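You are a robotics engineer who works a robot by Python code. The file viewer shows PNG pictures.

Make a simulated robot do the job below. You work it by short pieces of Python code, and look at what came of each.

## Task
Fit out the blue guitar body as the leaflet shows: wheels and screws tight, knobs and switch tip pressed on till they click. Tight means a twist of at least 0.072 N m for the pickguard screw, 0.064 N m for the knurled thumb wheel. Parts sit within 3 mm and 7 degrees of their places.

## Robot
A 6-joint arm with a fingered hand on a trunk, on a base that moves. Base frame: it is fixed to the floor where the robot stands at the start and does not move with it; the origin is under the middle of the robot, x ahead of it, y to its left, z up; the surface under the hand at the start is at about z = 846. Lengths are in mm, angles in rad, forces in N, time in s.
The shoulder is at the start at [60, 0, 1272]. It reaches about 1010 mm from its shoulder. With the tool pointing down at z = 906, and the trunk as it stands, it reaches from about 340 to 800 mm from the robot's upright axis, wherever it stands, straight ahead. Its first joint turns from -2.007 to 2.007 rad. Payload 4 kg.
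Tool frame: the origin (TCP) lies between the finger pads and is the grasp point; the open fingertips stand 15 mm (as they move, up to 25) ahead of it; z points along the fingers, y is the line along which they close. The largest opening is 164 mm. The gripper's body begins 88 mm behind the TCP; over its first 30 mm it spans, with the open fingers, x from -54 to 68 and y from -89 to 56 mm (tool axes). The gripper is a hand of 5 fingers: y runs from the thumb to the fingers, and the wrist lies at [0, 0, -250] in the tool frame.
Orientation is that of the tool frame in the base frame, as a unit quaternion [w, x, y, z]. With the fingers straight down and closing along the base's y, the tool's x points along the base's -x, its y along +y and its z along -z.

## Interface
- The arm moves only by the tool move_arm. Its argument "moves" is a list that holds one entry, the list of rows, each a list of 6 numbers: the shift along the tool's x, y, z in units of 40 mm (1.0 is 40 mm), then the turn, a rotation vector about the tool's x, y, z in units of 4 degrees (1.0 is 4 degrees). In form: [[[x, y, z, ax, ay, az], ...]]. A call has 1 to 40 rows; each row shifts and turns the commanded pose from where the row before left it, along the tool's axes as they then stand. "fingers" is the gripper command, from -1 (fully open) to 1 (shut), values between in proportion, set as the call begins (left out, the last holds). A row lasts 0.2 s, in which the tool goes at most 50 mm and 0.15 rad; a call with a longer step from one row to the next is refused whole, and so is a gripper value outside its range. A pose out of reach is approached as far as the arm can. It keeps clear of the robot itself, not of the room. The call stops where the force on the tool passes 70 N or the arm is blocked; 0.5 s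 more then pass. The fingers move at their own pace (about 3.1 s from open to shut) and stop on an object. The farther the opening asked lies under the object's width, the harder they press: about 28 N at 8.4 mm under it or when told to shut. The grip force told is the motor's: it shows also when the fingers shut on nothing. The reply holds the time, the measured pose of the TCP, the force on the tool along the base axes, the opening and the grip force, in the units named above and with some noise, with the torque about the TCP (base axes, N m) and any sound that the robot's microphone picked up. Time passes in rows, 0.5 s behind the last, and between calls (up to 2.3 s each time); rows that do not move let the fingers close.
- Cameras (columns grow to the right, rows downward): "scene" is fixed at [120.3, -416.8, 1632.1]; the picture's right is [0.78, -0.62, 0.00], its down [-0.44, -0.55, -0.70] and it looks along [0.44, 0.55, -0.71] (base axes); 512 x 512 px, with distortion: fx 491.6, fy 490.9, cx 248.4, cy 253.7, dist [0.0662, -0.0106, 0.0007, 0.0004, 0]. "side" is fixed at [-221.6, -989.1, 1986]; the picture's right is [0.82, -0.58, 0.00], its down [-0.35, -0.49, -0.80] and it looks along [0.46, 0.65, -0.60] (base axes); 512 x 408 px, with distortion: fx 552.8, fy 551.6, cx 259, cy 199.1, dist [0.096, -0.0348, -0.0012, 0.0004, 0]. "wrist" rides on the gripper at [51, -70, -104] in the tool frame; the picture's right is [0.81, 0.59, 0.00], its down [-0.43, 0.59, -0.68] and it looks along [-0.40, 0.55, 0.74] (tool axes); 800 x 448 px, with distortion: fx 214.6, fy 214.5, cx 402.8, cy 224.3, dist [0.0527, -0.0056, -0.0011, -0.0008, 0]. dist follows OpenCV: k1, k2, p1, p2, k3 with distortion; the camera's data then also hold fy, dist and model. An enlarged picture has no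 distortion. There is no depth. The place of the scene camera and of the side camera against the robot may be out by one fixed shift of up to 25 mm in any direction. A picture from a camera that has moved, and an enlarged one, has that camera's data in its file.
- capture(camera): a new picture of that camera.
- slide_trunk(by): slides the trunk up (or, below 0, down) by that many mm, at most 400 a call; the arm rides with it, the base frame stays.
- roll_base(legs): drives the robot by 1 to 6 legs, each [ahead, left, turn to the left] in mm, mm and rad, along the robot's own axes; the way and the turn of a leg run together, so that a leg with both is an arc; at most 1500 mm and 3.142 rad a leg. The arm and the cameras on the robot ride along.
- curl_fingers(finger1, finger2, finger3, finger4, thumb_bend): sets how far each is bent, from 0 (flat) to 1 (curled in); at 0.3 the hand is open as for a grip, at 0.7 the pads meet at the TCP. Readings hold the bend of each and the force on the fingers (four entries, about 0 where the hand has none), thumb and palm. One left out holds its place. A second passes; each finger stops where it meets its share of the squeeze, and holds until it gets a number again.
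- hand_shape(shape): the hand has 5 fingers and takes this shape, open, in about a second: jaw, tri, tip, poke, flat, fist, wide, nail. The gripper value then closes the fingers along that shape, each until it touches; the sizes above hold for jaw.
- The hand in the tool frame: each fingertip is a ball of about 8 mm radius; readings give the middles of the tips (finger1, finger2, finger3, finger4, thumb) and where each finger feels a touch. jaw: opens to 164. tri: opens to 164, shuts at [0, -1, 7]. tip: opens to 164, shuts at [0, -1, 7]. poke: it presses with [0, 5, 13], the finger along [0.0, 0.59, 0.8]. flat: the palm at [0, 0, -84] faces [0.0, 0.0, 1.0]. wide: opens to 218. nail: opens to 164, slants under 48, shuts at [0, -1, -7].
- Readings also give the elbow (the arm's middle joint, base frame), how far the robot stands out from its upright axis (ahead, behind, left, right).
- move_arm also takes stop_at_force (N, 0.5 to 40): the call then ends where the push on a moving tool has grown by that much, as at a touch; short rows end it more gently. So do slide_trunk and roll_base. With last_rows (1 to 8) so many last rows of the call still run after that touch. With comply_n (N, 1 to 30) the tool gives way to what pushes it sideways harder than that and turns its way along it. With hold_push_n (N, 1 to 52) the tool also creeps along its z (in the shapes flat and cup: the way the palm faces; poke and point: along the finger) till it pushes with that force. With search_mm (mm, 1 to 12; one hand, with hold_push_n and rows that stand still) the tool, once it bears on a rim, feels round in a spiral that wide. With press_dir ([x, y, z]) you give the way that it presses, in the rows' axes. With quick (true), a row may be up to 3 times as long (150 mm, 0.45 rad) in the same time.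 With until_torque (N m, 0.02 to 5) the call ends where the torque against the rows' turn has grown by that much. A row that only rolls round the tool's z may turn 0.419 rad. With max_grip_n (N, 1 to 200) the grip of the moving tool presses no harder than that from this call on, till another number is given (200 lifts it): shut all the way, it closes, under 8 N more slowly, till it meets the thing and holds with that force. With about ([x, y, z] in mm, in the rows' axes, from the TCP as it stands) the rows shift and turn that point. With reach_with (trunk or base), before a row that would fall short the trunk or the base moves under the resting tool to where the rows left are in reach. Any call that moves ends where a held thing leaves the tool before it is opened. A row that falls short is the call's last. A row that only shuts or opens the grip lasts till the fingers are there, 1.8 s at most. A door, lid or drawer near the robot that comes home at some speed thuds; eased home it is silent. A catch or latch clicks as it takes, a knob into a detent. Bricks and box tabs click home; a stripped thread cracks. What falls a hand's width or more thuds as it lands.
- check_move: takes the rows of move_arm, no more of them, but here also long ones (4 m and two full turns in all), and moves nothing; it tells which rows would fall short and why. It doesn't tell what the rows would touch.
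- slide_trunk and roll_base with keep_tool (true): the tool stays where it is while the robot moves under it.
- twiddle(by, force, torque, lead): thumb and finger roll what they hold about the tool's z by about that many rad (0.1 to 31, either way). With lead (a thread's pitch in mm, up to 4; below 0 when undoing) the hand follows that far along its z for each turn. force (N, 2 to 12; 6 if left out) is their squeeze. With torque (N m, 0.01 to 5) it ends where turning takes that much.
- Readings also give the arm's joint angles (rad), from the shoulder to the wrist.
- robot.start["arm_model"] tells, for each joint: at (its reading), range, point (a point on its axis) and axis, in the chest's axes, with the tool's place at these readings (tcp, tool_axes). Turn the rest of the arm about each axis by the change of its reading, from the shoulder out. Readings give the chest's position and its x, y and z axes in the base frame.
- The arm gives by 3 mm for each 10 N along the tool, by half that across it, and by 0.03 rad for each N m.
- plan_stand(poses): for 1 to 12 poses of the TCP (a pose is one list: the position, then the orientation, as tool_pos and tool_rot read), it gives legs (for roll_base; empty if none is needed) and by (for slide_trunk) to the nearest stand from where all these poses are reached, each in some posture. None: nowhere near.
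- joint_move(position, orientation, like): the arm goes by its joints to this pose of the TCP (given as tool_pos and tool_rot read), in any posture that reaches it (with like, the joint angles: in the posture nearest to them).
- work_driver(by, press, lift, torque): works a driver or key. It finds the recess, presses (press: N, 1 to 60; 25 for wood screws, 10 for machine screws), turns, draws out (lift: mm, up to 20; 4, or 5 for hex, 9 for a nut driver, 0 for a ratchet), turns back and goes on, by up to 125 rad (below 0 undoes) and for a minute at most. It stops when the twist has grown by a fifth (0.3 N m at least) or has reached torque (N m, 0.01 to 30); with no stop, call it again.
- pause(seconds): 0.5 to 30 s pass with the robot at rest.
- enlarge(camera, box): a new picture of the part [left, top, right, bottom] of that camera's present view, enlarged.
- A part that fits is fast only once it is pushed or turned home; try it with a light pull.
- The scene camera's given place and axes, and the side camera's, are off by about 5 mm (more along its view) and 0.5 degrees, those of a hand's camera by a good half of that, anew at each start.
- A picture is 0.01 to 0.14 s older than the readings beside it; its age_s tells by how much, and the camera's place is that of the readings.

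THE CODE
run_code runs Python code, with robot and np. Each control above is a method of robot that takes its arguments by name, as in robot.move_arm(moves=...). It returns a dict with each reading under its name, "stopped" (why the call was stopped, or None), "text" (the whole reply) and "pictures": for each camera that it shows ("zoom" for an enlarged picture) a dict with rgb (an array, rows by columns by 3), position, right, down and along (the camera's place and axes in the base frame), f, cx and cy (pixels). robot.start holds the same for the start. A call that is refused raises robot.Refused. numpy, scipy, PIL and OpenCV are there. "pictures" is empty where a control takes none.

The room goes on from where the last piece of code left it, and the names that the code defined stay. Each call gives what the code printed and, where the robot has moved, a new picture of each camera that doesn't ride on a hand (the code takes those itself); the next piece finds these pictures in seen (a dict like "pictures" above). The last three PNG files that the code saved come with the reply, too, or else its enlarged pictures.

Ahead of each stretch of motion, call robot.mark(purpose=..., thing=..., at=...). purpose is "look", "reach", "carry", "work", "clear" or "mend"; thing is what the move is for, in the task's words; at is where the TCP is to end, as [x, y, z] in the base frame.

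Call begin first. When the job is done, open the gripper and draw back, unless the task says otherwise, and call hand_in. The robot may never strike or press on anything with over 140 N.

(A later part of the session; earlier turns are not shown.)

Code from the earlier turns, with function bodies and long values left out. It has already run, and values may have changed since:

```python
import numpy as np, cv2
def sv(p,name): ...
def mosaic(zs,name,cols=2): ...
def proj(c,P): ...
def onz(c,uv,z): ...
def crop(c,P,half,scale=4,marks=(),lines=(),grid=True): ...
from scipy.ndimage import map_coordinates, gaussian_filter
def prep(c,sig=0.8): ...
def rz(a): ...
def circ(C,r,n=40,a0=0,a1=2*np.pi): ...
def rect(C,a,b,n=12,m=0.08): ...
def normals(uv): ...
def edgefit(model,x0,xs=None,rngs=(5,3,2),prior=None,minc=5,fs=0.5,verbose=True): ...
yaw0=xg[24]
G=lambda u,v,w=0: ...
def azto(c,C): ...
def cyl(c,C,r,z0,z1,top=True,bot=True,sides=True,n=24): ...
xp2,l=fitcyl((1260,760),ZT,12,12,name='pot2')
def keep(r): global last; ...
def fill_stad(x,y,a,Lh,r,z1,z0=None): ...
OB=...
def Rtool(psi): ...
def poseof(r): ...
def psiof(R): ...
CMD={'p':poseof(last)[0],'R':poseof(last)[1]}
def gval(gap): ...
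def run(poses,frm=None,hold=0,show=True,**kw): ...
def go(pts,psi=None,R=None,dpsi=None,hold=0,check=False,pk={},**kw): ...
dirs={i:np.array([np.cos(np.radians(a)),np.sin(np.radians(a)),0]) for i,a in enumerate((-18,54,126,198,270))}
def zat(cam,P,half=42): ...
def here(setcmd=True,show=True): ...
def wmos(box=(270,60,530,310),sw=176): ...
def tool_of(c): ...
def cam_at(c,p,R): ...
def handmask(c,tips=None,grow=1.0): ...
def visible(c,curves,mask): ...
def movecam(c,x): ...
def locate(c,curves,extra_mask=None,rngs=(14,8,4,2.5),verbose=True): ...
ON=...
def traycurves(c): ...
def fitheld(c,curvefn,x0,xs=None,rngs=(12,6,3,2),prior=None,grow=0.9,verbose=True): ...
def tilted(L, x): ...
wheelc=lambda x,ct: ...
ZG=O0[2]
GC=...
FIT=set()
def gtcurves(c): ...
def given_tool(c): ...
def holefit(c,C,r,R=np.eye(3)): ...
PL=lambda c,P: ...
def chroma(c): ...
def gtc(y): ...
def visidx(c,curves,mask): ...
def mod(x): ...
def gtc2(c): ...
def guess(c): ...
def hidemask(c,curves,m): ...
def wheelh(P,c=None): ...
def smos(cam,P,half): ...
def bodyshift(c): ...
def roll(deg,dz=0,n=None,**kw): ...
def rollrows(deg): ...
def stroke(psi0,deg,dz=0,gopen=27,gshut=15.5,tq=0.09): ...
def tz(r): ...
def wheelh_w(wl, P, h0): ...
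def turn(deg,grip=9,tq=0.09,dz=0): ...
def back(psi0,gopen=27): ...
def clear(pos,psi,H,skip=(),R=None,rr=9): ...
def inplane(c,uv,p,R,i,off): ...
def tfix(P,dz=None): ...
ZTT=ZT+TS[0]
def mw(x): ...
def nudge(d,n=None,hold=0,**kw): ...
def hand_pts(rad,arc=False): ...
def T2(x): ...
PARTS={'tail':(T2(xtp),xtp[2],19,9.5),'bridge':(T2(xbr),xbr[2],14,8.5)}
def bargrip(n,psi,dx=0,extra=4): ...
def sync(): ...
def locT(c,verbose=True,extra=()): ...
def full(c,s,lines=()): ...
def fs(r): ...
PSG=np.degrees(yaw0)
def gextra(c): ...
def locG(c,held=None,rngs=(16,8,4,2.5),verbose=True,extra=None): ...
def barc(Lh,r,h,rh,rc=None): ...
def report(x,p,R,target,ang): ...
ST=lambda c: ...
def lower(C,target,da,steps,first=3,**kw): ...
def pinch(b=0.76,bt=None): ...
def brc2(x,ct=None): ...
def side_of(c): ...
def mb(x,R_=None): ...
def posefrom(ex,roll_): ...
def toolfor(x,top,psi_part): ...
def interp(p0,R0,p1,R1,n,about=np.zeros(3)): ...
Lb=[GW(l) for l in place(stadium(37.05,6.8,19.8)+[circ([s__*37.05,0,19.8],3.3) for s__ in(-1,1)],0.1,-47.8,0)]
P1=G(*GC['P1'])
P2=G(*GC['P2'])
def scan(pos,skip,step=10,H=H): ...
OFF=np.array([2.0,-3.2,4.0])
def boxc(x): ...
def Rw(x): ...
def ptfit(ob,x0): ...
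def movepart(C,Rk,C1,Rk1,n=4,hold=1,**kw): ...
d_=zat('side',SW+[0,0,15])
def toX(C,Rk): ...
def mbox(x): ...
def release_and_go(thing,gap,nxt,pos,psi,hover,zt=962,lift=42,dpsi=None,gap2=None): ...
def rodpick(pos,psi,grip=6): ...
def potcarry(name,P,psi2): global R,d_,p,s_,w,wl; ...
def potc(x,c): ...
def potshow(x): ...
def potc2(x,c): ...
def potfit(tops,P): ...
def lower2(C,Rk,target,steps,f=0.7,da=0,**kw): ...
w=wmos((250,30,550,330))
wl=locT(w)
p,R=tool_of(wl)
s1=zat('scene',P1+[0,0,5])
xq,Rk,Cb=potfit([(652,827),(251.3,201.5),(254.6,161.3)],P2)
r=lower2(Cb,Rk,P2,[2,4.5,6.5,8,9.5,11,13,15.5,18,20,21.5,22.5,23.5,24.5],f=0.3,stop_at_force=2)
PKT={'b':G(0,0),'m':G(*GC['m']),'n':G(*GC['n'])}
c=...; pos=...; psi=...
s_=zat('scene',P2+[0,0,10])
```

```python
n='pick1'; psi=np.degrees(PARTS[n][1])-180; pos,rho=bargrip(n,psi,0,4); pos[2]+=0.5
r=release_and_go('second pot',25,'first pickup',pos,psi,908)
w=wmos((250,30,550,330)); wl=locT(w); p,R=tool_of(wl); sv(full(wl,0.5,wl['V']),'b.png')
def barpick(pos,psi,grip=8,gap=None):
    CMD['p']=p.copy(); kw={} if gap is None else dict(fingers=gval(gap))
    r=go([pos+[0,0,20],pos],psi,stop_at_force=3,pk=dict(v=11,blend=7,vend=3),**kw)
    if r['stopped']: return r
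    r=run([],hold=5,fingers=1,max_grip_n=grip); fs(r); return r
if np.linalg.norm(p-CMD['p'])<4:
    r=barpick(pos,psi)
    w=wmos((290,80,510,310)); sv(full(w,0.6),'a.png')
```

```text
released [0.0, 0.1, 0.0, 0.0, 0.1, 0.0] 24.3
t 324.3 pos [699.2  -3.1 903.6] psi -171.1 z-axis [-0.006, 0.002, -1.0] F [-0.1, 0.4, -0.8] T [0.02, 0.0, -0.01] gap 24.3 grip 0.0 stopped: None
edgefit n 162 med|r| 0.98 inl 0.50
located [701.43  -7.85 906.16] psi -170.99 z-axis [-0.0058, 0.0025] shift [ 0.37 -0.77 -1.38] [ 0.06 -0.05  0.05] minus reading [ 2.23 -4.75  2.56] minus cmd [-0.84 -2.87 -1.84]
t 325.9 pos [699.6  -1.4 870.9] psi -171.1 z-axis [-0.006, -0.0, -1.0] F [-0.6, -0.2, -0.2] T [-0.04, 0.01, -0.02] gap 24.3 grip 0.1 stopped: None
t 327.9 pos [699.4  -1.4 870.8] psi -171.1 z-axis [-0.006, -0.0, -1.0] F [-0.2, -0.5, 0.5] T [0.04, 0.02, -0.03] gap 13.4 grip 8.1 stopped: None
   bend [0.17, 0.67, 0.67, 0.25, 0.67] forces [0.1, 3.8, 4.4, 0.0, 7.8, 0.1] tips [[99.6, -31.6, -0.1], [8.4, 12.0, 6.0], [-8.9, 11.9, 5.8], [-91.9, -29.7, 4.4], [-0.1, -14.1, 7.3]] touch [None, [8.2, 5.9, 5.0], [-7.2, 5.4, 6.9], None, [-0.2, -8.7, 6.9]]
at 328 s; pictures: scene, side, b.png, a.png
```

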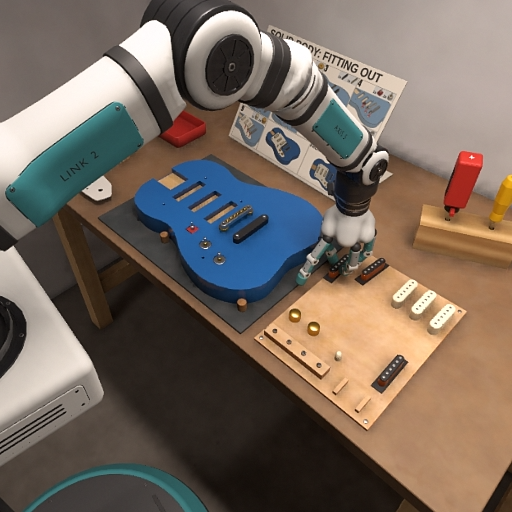

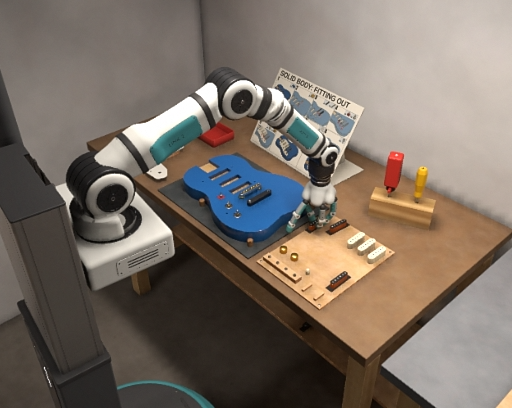

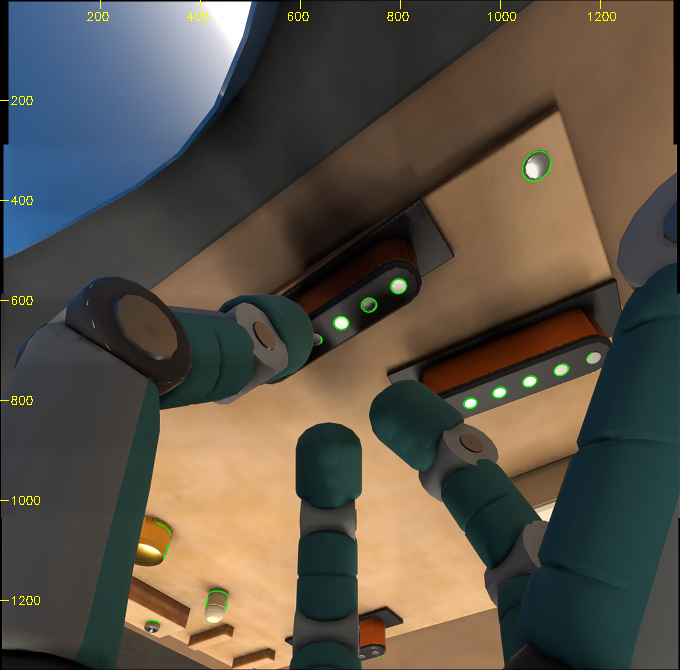

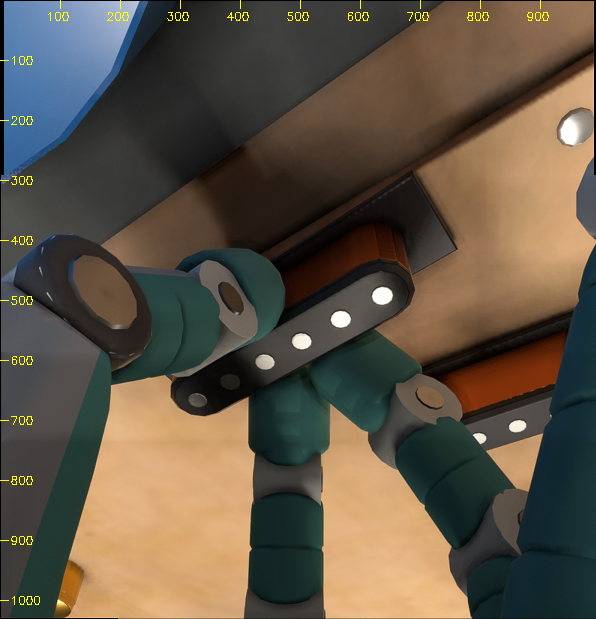

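```python
PKH=21.8
def pkmodel(x,c,poles,edges=True,h=None,pitch=10.42,rp=2.33,base=True):
    """x: middle of the top (world), tilts, yaw"""
    Rk=Rw(x); L=[circ([(j-2.5)*pitch,0,0],rp,14) for j in poles]
    return [l@Rk.T+x[:3] for l in L]
def basec(x): 
    Rk=Rw(x); return [l@Rk.T+x[:3] for l in rect([0,0,-PKH+2.2],83.8,21.8,24,0.02)]
def occluded_by_hand(c,P):
    """which world points are hidden from camera c by the fingers or the palm (rough)"""
    tips=np.array(last['fingertips']); S=[]
    for i,t in enumerate(tips):
        d=dirs[i]; rad=t@d; kn=d*52+[0,0,-88]
        pts_=[t,t+d*14+[0,0,-18],d*(rad*0.38+46)+[0,0,-43],kn] if rad<70 else [t,t*0.55+kn*0.45+d*3,kn]
        for a,b in zip(pts_[:-1],pts_[1:]): S+=[(a*(1-s__)+b*s__,11.5) for s__ in np.linspace(0,1,8)]
    if 'given' in c and abs(c['position'][2]-p[2])>300: S+=[(np.array([0,0,z]),56) for z in(-120,-150)]+[(np.array([54,-70,-112.]),20),(np.array([40,-50,-125.]),14)]
    Cc=np.array([s__[0] for s__ in S])@R.T+p; rr=np.array([s__[1] for s__ in S]); d=c['position']-P; Ld=np.linalg.norm(d,axis=1,keepdims=True); d=d/Ld
    v=Cc[None]-P[:,None]; t=np.clip((v*d[:,None]).sum(-1),0,Ld); return (np.linalg.norm(v-t[...,None]*d[:,None],axis=-1)<rr).any(1)
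def runs(ok):
    idx=np.flatnonzero(ok); return [r_ for r_ in np.split(idx,np.flatnonzero(np.diff(idx)>1)+1) if len(r_)>2]
def fitworld(cams,curvefn,x0,sig,rngs=(14,8,4,2.5),verbose=True):
    K=[]
    for c in cams:
        hh,ww=c['rgb'].shape[:2]
        for j,L in enumerate(curvefn(x0,c)):
            uv=proj(c,L); ok=~occluded_by_hand(c,L)&(uv[:,0]>6)&(uv[:,1]>6)&(uv[:,0]<ww-6)&(uv[:,1]<hh-6); K+=[(c,j,r_) for r_ in runs(ok)]
    def mod(x):
        D={id(c):curvefn(x,c) for c in cams}; return [(c,D[id(c)][j][r_]) for c,j,r_ in K]
    x=edgefit(mod,x0,xs=[1,1,1,.02,.02,.02]+[1]*(len(x0)-6),rngs=rngs,fs=1.0,prior=lambda x:(x-x0)/sig,verbose=verbose); return x,mod(x)
def blobs(c,uvs,rad,bright=True):
    """centres of round spots near the given pixels"""
    g_=cv2.cvtColor(c['rgb'],cv2.COLOR_RGB2GRAY).astype(np.float32); D=(gaussian_filter(g_,rad*0.55)-gaussian_filter(g_,rad*1.1))*(1 if bright else -1); return D
def coarse(c,curves,rng,step=1.0):
    """best pixel shift of the curves by edge strength"""
    F=prep(c); uv=np.vstack([proj(c,l) for l in curves]); n=np.vstack([normals(proj(c,l)) for l in curves]); best=(0,0,0)
    for dx in np.arange(-rng,rng+.1,step):
        for dy in np.arange(-rng,rng+.1,step):
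            a,b=uv+[dx,dy]+1.2*n,uv+[dx,dy]-1.2*n; g_=sum(map_coordinates(f,[a[:,1],a[:,0]],order=1)-map_coordinates(f,[b[:,1],b[:,0]],order=1) for f in F)
            sc=np.minimum(abs(g_),120).mean()
            if sc>best[0]: best=(sc,dx,dy)
    return np.array(best[1:])
def polefit(ztop,rp=2.33,extra=None):
    x0=toX(p+R@[0,-1.5,ztop],rz(np.radians(psiof(R)+180))); x0[3:5]=0; x0[5]=(x0[5]-yaw0+np.pi/2)%np.pi-np.pi/2+yaw0
    f=lambda x,c:pkmodel(x,c,range(6),rp=rp)
    sh=coarse(wl,f(x0,wl)[2:] ,26,2.0); x0[:3]=onz(wl,proj(wl,x0[:3])+sh,x0[2])
    x,_=fitworld([wl],f,x0,np.array([2,2,1.5,.03,.03,.05]),rngs=(8,5,3,2),verbose=False)
    g_=(lambda x,c:f(x,c)+extra(x,c)) if extra else f
    x,Ls=fitworld([wl,s_,d_],g_,x,np.array([1.5,1.5,1.5,.03,.02,.03]),rngs=(4,3,2)); return x,Ls
def pkextra(x,c):
    B=basec(x); a=azto(c,x[:3])-x[5]
    return ([B[2][12:],B[1]] if np.sin(a)>0 else [B[0][:12],B[3]])
def show3(P,Ls,more=lambda c:[],hs=((wl,),)):
    mosaic([crop(c,P,hh,sc,lines=[l for cc,l in Ls if cc is c]+more(c)) for c,hh,sc in((wl,(380,300),1),(s_,(150,120),2.5))],'a.png',2)
def barcarry(name,P,zh,held,via=None):
    global w,wl,p,R,s_,d_
    tg=P-Rtool(PSG-180)@[0,-1.5,0]; robot.mark(purpose='carry',thing=name,at=[*tg[:2],ZG+15]); q=CMD['p'].copy()
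    r=go([[q[0],q[1],958],[tg[0]+4,tg[1]-12,964],[*tg[:2],zh]],PSG-180,hold=2,pk=dict(blend=38,turn=(0.15,0.85),acc=8,v=38)); fs(r); print(r['mean force'])
    w=wmos((250,30,550,330)); wl=locG(w,held=held,extra=GX()); p,R=tool_of(wl); s_=zat('scene',P+[0,0,15]); d_=zat('side',P+[0,0,15])
PLACED={}
def GX():
    L=[l+[0,0,0.4] for l in Lb[:4]]
    for x,rp in PLACED.values(): L+=pkmodel(x,None,range(6),rp=rp)
    return L
PKHELD=[np.vstack(rect([0,-1.5,1],72,18)+rect([0,-1.5,24],88,26))]
ON.discard('pick1'); OB.pop('pick1')
barcarry('first pickup into the bridge pocket',PKT['b'],ZG+31,PKHELD)
x,Ls=polefit(1.5,extra=pkextra)
def pkrep(x,P,h):
    Cb=x[:3]+Rw(x)@[0,0,-h]; print('top',x[:3],'in tool',R.T@(x[:3]-p),'tilt',np.degrees(x[3:5]),'yaw err %.2f'%np.degrees(x[5]-yaw0),'bottom err (u,v,h)',(Cb-P)@rz(yaw0)); return Cb
Cb=pkrep(x,PKT['b'],PKH)
show3(x[:3]-[0,0,12],Ls,lambda c:wl['V'] if c is wl else [])
```

```text
t 331.4 pos [592.5 264.4 922.8] psi -173.2 z-axis [-0.006, -0.0, -1.0] F [0.1, -0.3, -0.6] T [0.01, 0.02, -0.03] gap 13.4 grip 7.9 stopped: None
   bend [0.17, 0.67, 0.67, 0.27, 0.67] forces [0.1, 4.3, 4.5, 0.0, 8.8, 0.0] tips [[99.6, -31.6, -0.1], [8.9, 10.9, 6.5], [-8.4, 10.8, 6.7], [-88.7, -28.2, 5.4], [-0.2, -14.5, 6.6]] touch [None, [8.0, 4.4, 5.7], [-8.0, 6.1, 7.2], None, [-0.1, -9.2, 5.7]]
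[-0.37, 0.58, -0.88]
edgefit n 124 med|r| 0.47 inl 0.73
located [596.5  261.95 926.46] psi -173.02 z-axis [-0.0057, 0.0011] shift [ 0.74  0.53 -0.16] [-0.    0.    0.07] minus reading [ 4.   -2.45  3.66] minus cmd [2.89 2.83 1.69]
edgefit n 223 med|r| 0.38 inl 0.86
top [596.39 263.31 924.4 ] in tool [ 0.07 -1.37  2.06] tilt [-0.28  0.17] yaw err -0.44 bottom err (u,v,h) [3.2  2.23 8.83]
at 331 s; pictures: scene, side, a.png
```

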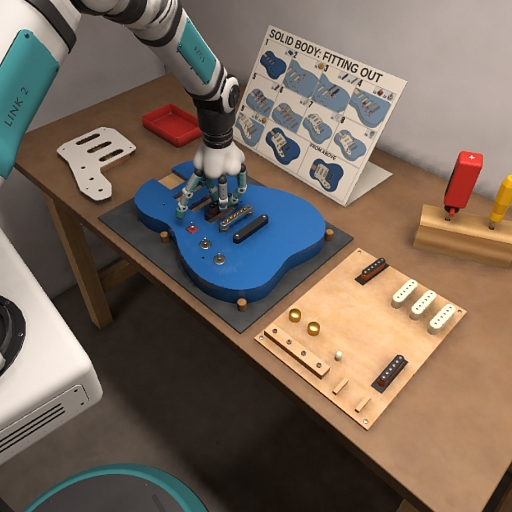

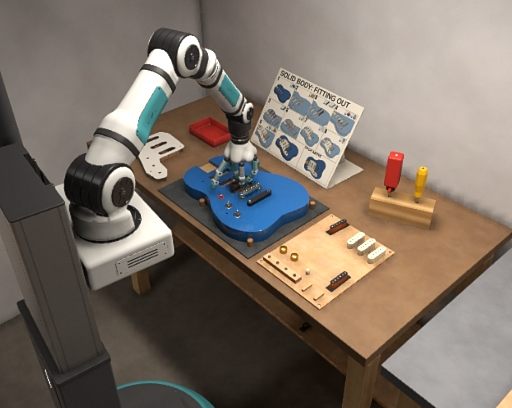

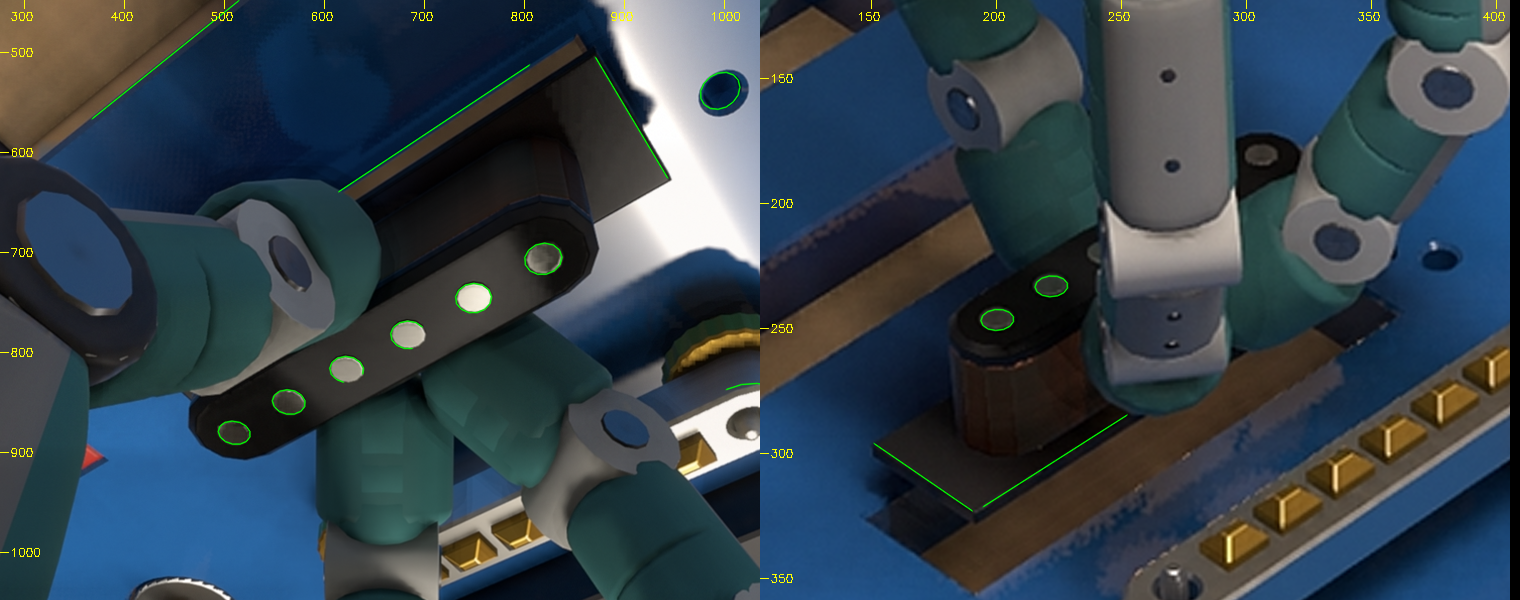

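```python
def recheck(x,P,h,held,rp=2.33,extra=pkextra):
    global w,wl,p,R,s_,d_
    xin=(R.T@(x[:3]-p),R.T@Rw(x))
    w=wmos((250,30,550,330)); wl=locG(w,held=held,extra=GX()); p,R=tool_of(wl); s_=zat('scene',P+[0,0,15]); d_=zat('side',P+[0,0,15])
    f=lambda x,c:pkmodel(x,c,range(6),rp=rp)+(extra(x,c) if extra else [])
    x,Ls=fitworld([wl,s_,d_],f,toX(p+R@xin[0],R@xin[1]),np.array([1.5,1.5,1.5,.02,.02,.03]),rngs=(5,3,2)); return x,Ls,pkrep(x,P,h)
def seatbar(x,Cb,P,h,held,zmid,zend,rp=2.33,extra=pkextra,tol=0.55,F=2.5):
    d=Cb[2]-ZG-zmid
    r=lower2(Cb,Rw(x),P,[d*0.35,d*0.75,d],f=0.8,da=-np.degrees(x[5]-yaw0)); 
    x,Ls,Cb=recheck(x,P,h,held,rp,extra); e=(Cb-P)@rz(yaw0); show3(x[:3]-[0,0,12],Ls,lambda c:wl['V'] if c is wl else [])
    if max(abs(e[:2]))>1.5: return x,None
    tot=Cb[2]-ZG-zend; st=[s__ for s__ in(0.7,2,3.5,5,7,9.5,12,14.5,17,19.5,22) if s__<tot-1.5]+[tot-1,tot]
    r=lower2(Cb,Rw(x),P,st,f=0,da=-np.degrees(x[5]-yaw0),stop_at_force=F); fs(r); print('went down',p[2]-(poseof(r)[0][2]+OFF[2]),'of',tot); return x,r
zend=(8+7+0.5)-(2.06+PKH)   # fingertips half a millimetre over the top
x,r=seatbar(x,Cb,PKT['b'],PKH,PKHELD,3,zend)
s1=zat('scene',PKT['b']+[0,0,5]); sv(crop(s1,PKT['b']+[0,0,5],(150,110),2.5),'b.png')
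```

```text
t 332.5 pos [589.7 261.3 917.5] psi -173.1 z-axis [-0.0, 0.006, -1.0] F [-0.4, -0.4, -1.4] T [-0.02, -0.01, -0.01] gap 13.4 grip 7.9 stopped: None
edgefit n 132 med|r| 0.42 inl 0.71
located [593.03 258.56 920.68] psi -173.00 z-axis [-0.0008, 0.007] shift [1.42 0.12 0.03] [-0.01  0.02  0.07] minus reading [ 3.33 -2.74  3.18] minus cmd [-0.53 -0.69  0.05]
edgefit n 223 med|r| 0.47 inl 0.88
top [592.92 259.91 918.57] in tool [ 0.06 -1.33  2.12] tilt [-0.63 -0.12] yaw err -0.47 bottom err (u,v,h) [-0.57 -0.88  3.  ]
t 334.9 pos [590.  262.8 905.4] psi -172.7 z-axis [-0.002, 0.006, -1.0] F [-1.0, -0.7, 0.7] T [-0.03, 0.01, -0.01] gap 14.5 grip 8.1 stopped: stopped in row 8: the force on the tool changed by as much as was asked; the commanded pose now lies on the row's line, as far along as the tool got
   bend [0.17, 0.67, 0.67, 0.27, 0.66] forces [0.0, 4.6, 5.9, 0.1, 9.7, 0.1] tips [[99.6, -31.6, -0.1], [8.8, 11.0, 6.4], [-9.0, 11.4, 5.2], [-88.7, -28.2, 5.4], [-0.6, -14.6, 5.2]] touch [None, [9.3, 5.8, 6.3], [-8.0, 6.5, 8.1], None, [-0.6, -9.9, 6.3]]
went down 11.278348067318802 of 11.358121715304023
at 335 s; pictures: scene, side, a.png, b.png
```

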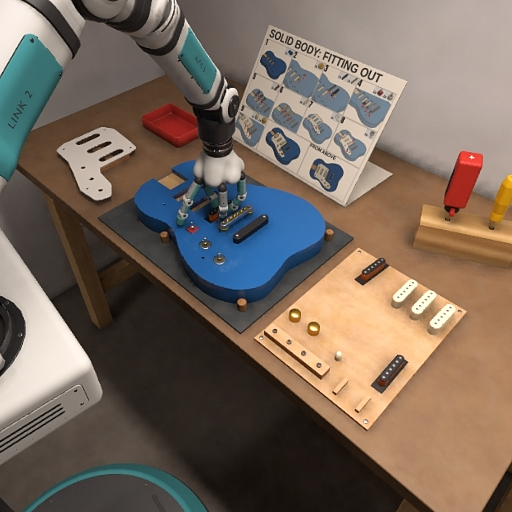

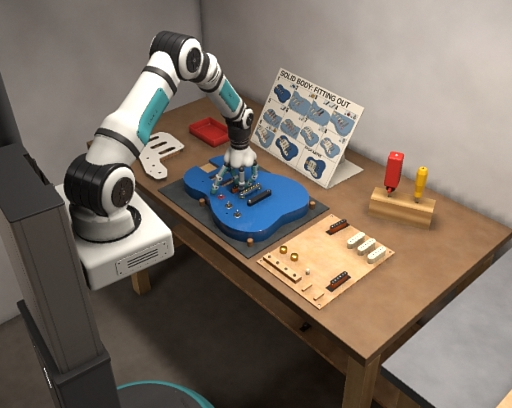

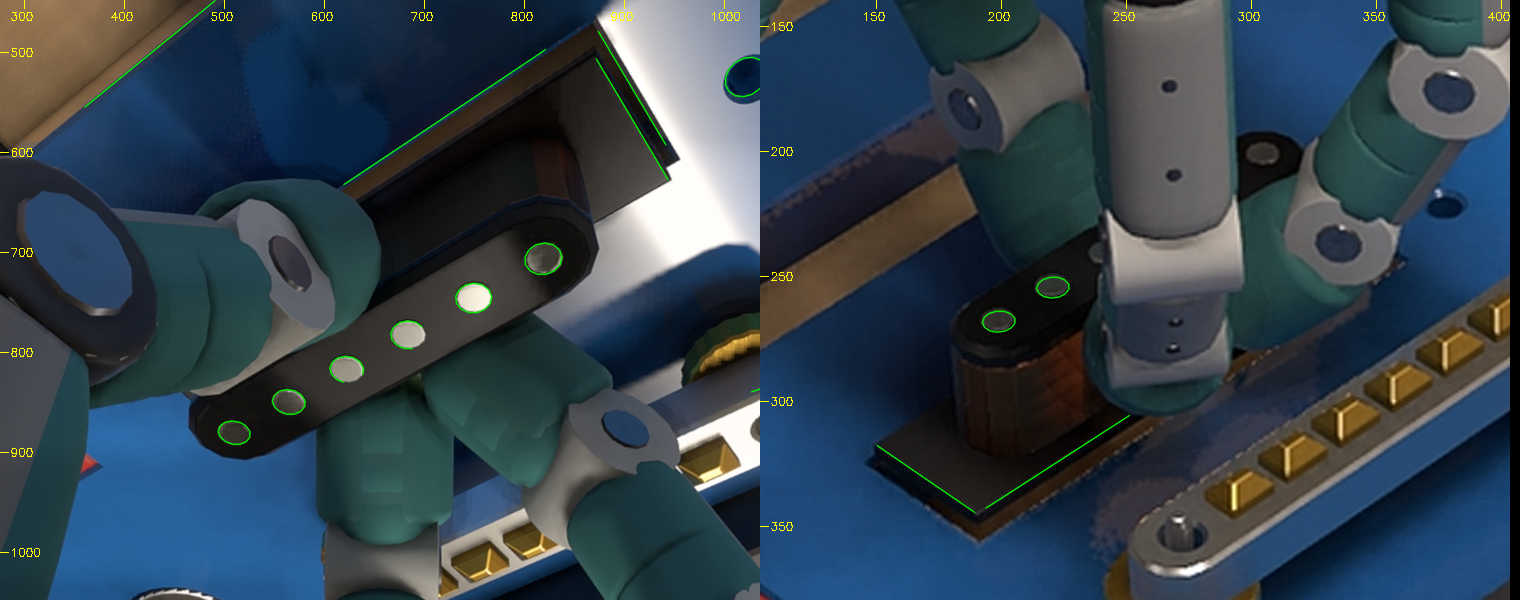

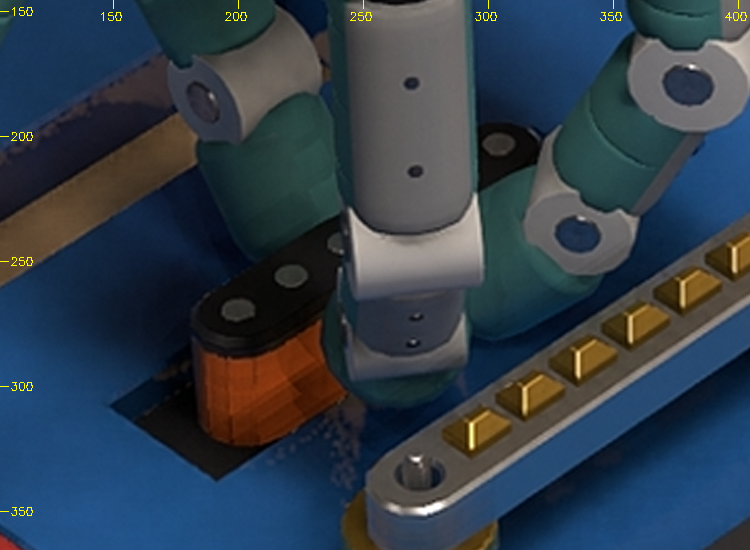

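```python
def measure_placed(key,P,h0,rp=2.33,show='c.png'):
    s1=zat('scene',P+[0,0,8]); d1=zat('side',P+[0,0,8]); x0=np.r_[P+[0,0,h0],0,0,yaw0]
    f=lambda x:[(c,l) for c in(s1,d1) for l in pkmodel(x,c,range(6),rp=rp)]
    sh=coarse(s1,pkmodel(x0,s1,range(6),rp=rp),12); x1=x0.copy(); x1[2]-=sh[1]/2.0
    x=edgefit(f,x1,xs=[1,1,1,.02,.02,.02],rngs=(4,3,2),prior=lambda x:np.r_[(x[:2]-x0[:2])/0.15,x[3]/0.02,x[4]/0.02])
    print(key,'top above body %.2f'%(x[2]-ZG),'off',(x[:3]-P)@rz(yaw0),'tilt',np.degrees(x[3:5]),'yaw err %.2f'%np.degrees(x[5]-yaw0)); PLACED[key]=(x,rp)
    if show: sv(crop(s1,P+[0,0,8],(150,110),2.2,lines=[l for c,l in f(x) if c is s1]),show)
    return x
n='pick2'; psi=np.degrees(PARTS[n][1])-180; pos,rho=bargrip(n,psi,0,4); pos[2]+=1.2
r=release_and_go('first pickup',23,'second pickup',pos,psi,908)
FIT.add('pkb'); measure_placed('b',PKT['b'],9)
w=wmos((250,30,550,330)); wl=locT(w); p,R=tool_of(wl); sv(full(wl,0.4,wl['V']),'b.png')
```

```text
released [0.0, 0.1, 0.1, 0.1, 0.1, 0.0] 22.2
t 339.4 pos [747.9 -49.7 903. ] psi -179.0 z-axis [-0.0, 0.002, -1.0] F [-0.5, 0.2, 1.0] T [0.0, -0.01, 0.04] gap 22.8 grip 0.1 stopped: None
edgefit n 168 med|r| 0.23 inl 1.00
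b top above body 9.77 off [-0.42  0.38  9.77] tilt [0.79 0.1 ] yaw err 0.01
edgefit n 122 med|r| 1.03 inl 0.49
located [750.79 -52.35 908.4 ] psi -178.83 z-axis [-0.0003, -0.0007] shift [0.75 0.05 0.98] [-0.18 -0.02  0.12] minus reading [ 2.89 -2.65  5.4 ] minus cmd [2.   0.02 0.4 ]
at 339 s; pictures: scene, side, c.png, b.png
```

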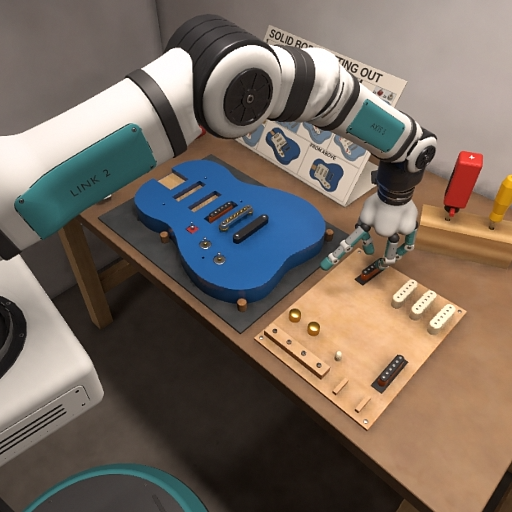

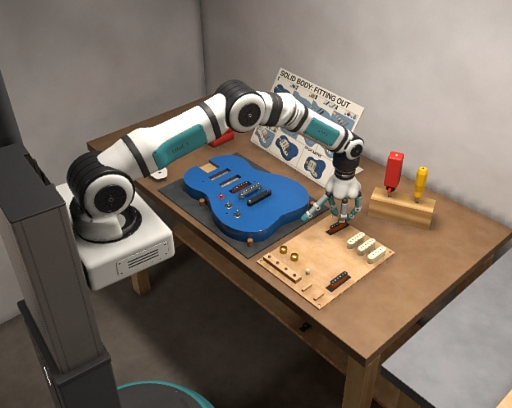

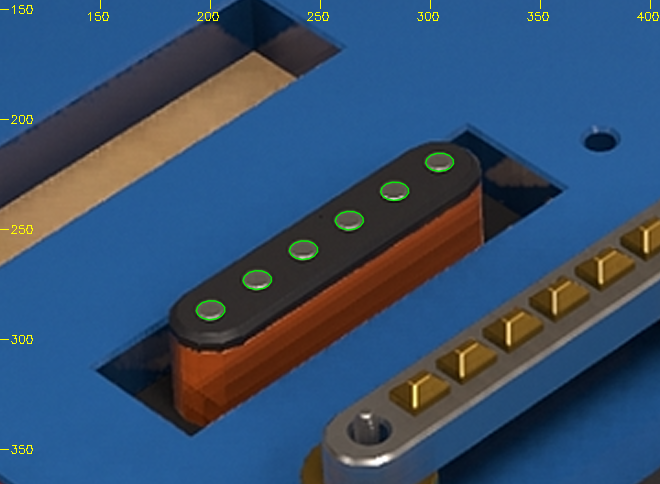

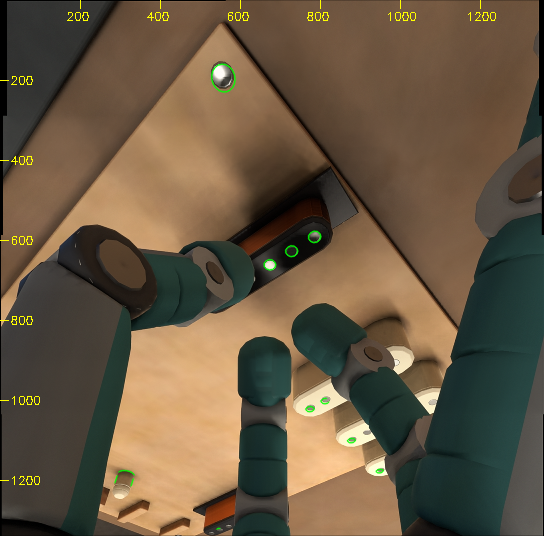

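```python
p[2]=0.5*(p[2]+poseof(last)[0][2]+4.0)
r=barpick(pos,psi,gap=25)
if not r['stopped'] and r['finger_gap']>10:
    ON.discard('pick2'); OB.pop('pick2')
    barcarry('second pickup into the middle pocket',PKT['m'],ZG+31,PKHELD)
    x,Ls=polefit(2.5,extra=pkextra); Cb=pkrep(x,PKT['m'],PKH); show3(x[:3]-[0,0,12],Ls,lambda c:wl['V'] if c is wl else [])
```

```text
t 341.3 pos [747.6 -48.5 873. ] psi -179.0 z-axis [0.002, 0.002, -1.0] F [-0.3, 0.6, 0.2] T [-0.03, 0.01, 0.0] gap 25.9 grip 0.0 stopped: None
t 343.5 pos [747.5 -48.6 872.8] psi -179.0 z-axis [0.002, 0.002, -1.0] F [0.4, 0.2, 0.6] T [-0.01, -0.01, 0.01] gap 13.0 grip 8.1 stopped: None
   bend [0.24, 0.67, 0.67, 0.23, 0.67] forces [0.1, 4.3, 3.9, 0.0, 8.0, 0.0] tips [[93.7, -30.1, 4.6], [7.8, 12.3, 6.6], [-7.9, 12.4, 5.9], [-93.2, -29.6, 4.6], [-0.9, -13.8, 6.6]] touch [None, [8.0, 5.7, 6.0], [-8.1, 7.0, 6.4], None, [0.2, -9.2, 7.3]]
t 347.6 pos [582.1 315.9 921.3] psi -172.5 z-axis [0.002, 0.0, -1.0] F [-0.1, 0.0, -0.7] T [0.01, -0.01, 0.01] gap 13.9 grip 7.9 stopped: None
   bend [0.27, 0.67, 0.67, 0.27, 0.67] forces [0.1, 4.9, 3.9, 0.0, 8.8, 0.0] tips [[88.3, -28.8, 5.3], [7.9, 11.2, 6.2], [-9.1, 12.4, 6.6], [-89.2, -29.4, 5.5], [0.1, -14.2, 5.9]] touch [None, [8.0, 5.4, 5.8], [-9.2, 6.3, 6.5], None, [-1.1, -8.7, 6.2]]
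[0.18, 0.14, -0.61]
edgefit n 160 med|r| 0.99 inl 0.52
located [585.53 312.58 924.96] psi -172.49 z-axis [0.0017, -0.0005] shift [ 0.78  0.46 -0.82] [-0.05 -0.04  0.05] minus reading [ 3.43 -3.32  3.66] minus cmd [-1.6  -0.19  0.19]
edgefit n 219 med|r| 0.52 inl 0.80
top [585.2  313.79 921.89] in tool [-0.17 -1.24  3.07] tilt [-0.12  0.33] yaw err 0.75 bottom err (u,v,h) [-1.92 -0.28  6.31]
at 348 s; pictures: scene, side, a.png
```

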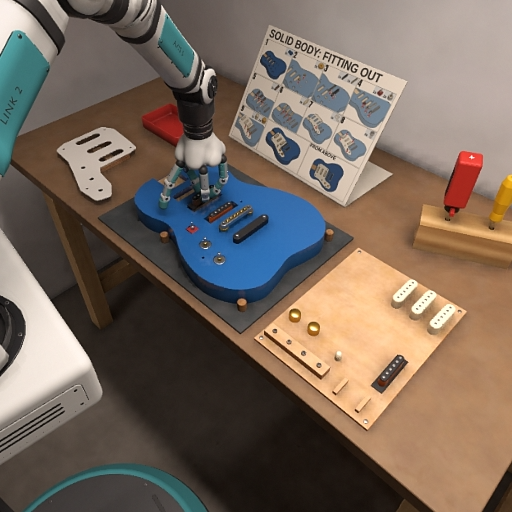

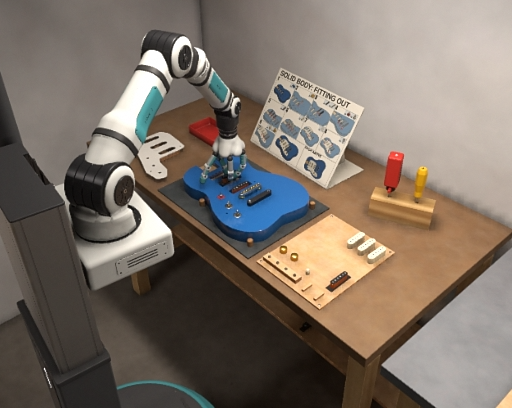

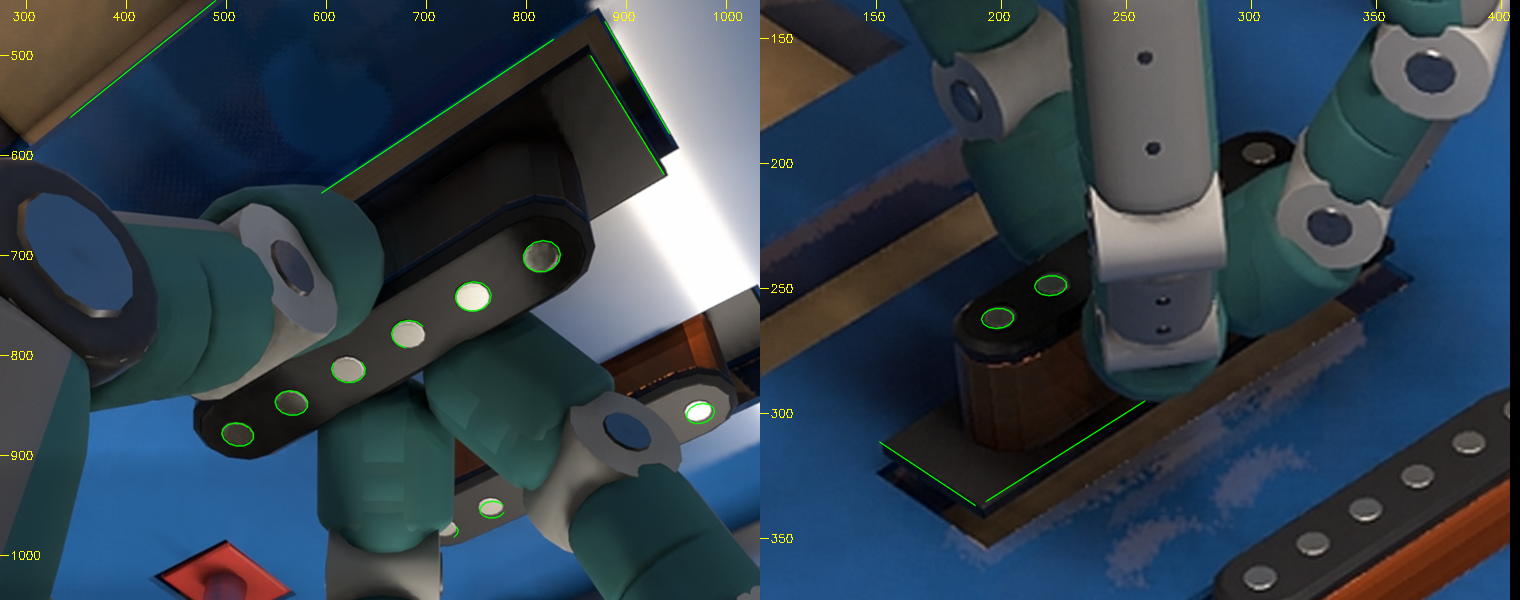

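```python
zend=15.7-((R.T@(x[:3]-p))[2]+PKH)
x,r=seatbar(x,Cb,PKT['m'],PKH,PKHELD,2.5,zend)
s1=zat('scene',PKT['m']+[0,0,5]); sv(crop(s1,PKT['m']+[0,0,5],(150,110),2),'a.png')
```

```text
t 348.5 pos [584.5 316.4 918. ] psi -173.6 z-axis [0.006, 0.006, -1.0] F [-0.7, 0.5, -1.0] T [-0.01, 0.0, -0.05] gap 13.9 grip 8.5 stopped: None
edgefit n 118 med|r| 0.42 inl 0.81
located [587.9  313.57 921.99] psi -173.65 z-axis [0.0055, 0.0074] shift [1.69 0.15 0.6 ] [-0.   -0.02 -0.08] minus reading [ 3.4  -2.83  3.99] minus cmd [0.63 0.52 0.84]
edgefit n 219 med|r| 0.45 inl 0.89
top [587.36 314.57 918.5 ] in tool [-0.45 -1.03  3.49] tilt [ 0.05 -0.59] yaw err -0.16 bottom err (u,v,h) [0.66 0.25 2.93]
t 350.5 pos [584.2 315.  905.1] psi -173.6 z-axis [0.006, 0.006, -1.0] F [0.0, -0.3, -1.5] T [-0.02, 0.02, 0.01] gap 13.9 grip 8.0 stopped: None
   bend [0.27, 0.67, 0.67, 0.27, 0.67] forces [0.1, 4.8, 3.9, 0.0, 8.8, 0.0] tips [[88.3, -28.8, 5.3], [7.9, 11.2, 6.2], [-9.1, 12.4, 6.6], [-89.2, -29.4, 5.5], [0.1, -14.2, 5.9]] touch [None, [7.6, 5.9, 5.9], [-8.3, 6.8, 6.1], None, [-0.3, -8.9, 6.2]]
went down 12.885579108768297 of 12.097543814443757
at 351 s; pictures: scene, side, a.png
```

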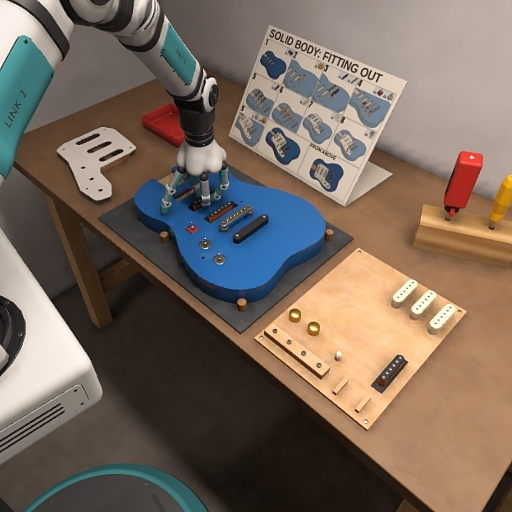

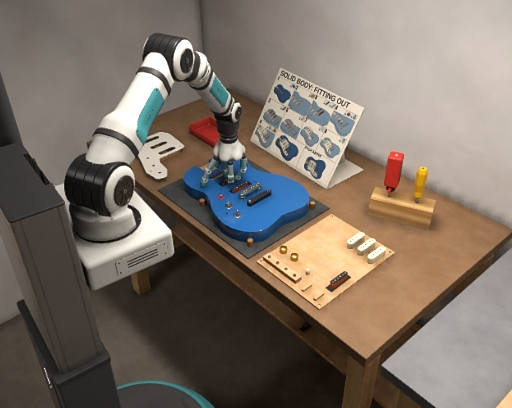

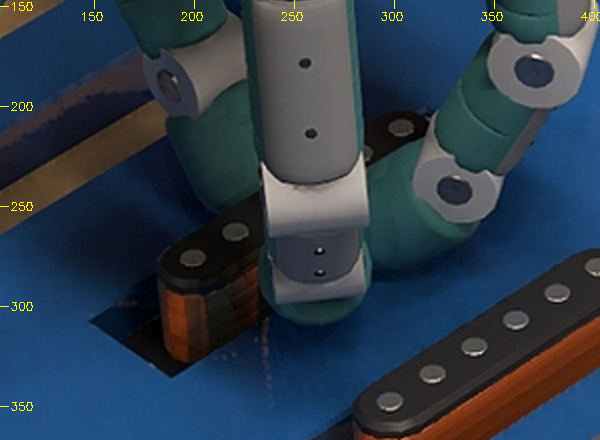

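```python
n='pick3'; psi=np.degrees(PARTS[n][1])-180; pos,rho=bargrip(n,psi,0,4); pos[2]+=1.2
r=release_and_go('second pickup',25,'third pickup',pos,psi,908)
FIT.add('pkm'); measure_placed('m',PKT['m'],9.5)
w=wmos((250,30,550,330)); wl=locT(w); p,R=tool_of(wl); sv(full(wl,0.4,wl['V']),'b.png')
if np.linalg.norm(p-CMD['p'])<5:
    p[2]=0.5*(p[2]+poseof(last)[0][2]+4.0)
    r=barpick(pos,psi)
    if not r['stopped'] and r['finger_gap']>10:
        ON.discard('pick3'); OB.pop('pick3')
        barcarry('third pickup into the neck pocket',PKT['n'],ZG+31,PKHELD)
        x,Ls=polefit(3,extra=pkextra); Cb=pkrep(x,PKT['n'],PKH); show3(x[:3]-[0,0,12],Ls,lambda c:wl['V'] if c is wl else [])
```

```text
released [0.0, 0.2, 0.1, 0.0, 0.1, 0.0] 24.7
t 356.6 pos [ 591.8 -225.7  906.9] psi -172.4 z-axis [0.002, -0.004, -1.0] F [-0.5, -0.1, 0.7] T [0.03, -0.01, 0.03] gap 25.7 grip 0.1 stopped: None
edgefit n 168 med|r| 0.24 inl 0.99
m top above body 9.62 off [ 0.29 -0.21  9.62] tilt [0.78 0.06] yaw err 0.46
edgefit n 65 med|r| 0.76 inl 0.72
located [ 594.01 -228.88  910.44] psi -172.38 z-axis [0.0014, -0.0027] shift [ 0.09  0.3  -0.04] [ 0.02 -0.    0.04] minus reading [ 2.21 -3.18  3.54] minus cmd [2.16 0.33 2.44]
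t 358.5 pos [ 590.1 -224.5  871.3] psi -172.4 z-axis [0.002, -0.004, -1.0] F [0.4, -0.3, 0.3] T [0.0, -0.03, 0.02] gap 25.7 grip 0.1 stopped: None
t 360.4 pos [ 590.  -225.   871.3] psi -172.4 z-axis [0.002, -0.004, -1.0] F [0.3, -0.6, 0.6] T [-0.01, 0.0, 0.01] gap 13.8 grip 8.2 stopped: None
   bend [0.22, 0.67, 0.67, 0.18, 0.66] forces [0.0, 4.3, 3.8, 0.0, 7.8, 0.0] tips [[95.1, -31.8, 1.2], [7.3, 12.2, 6.8], [-8.8, 12.7, 5.9], [-98.6, -31.9, 0.2], [0.4, -13.5, 6.9]] touch [None, [7.1, 6.0, 7.3], [-7.9, 5.8, 6.0], None, [0.4, -8.8, 6.2]]
t 366.3 pos [576.5 370.8 918.9] psi -172.4 z-axis [0.002, -0.004, -1.0] F [0.1, 0.0, -0.7] T [0.0, -0.02, 0.02] gap 13.8 grip 8.3 stopped: None
   bend [0.26, 0.68, 0.68, 0.2, 0.67] forces [0.0, 4.5, 4.0, 0.0, 8.5, 0.1] tips [[90.2, -28.8, 4.7], [8.1, 11.4, 6.0], [-7.9, 11.1, 5.1], [-97.2, -31.1, 1.7], [0.0, -16.0, 6.9]] touch [None, [7.7, 5.1, 6.4], [-7.7, 4.9, 5.6], None, [0.0, -10.4, 6.6]]
[-0.18, 0.05, -0.85]
edgefit n 95 med|r| 0.47 inl 0.64
located [579.31 367.61 922.54] psi -172.45 z-axis [0.0018, -0.0041] shift [ 0.03  0.12 -0.19] [-0.    0.01  0.01] minus reading [ 2.81 -3.19  3.64] minus cmd [-1.34  1.16 -2.23]
edgefit n 222 med|r| 0.46 inl 0.84
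top [579.61 369.58 919.82] in tool [ 0.55 -1.92  2.72] tilt [-0.71  0.43] yaw err 0.75 bottom err (u,v,h) [-0.85  1.48  4.25]
at 366 s; pictures: scene, side, c.png, b.png, a.png
```

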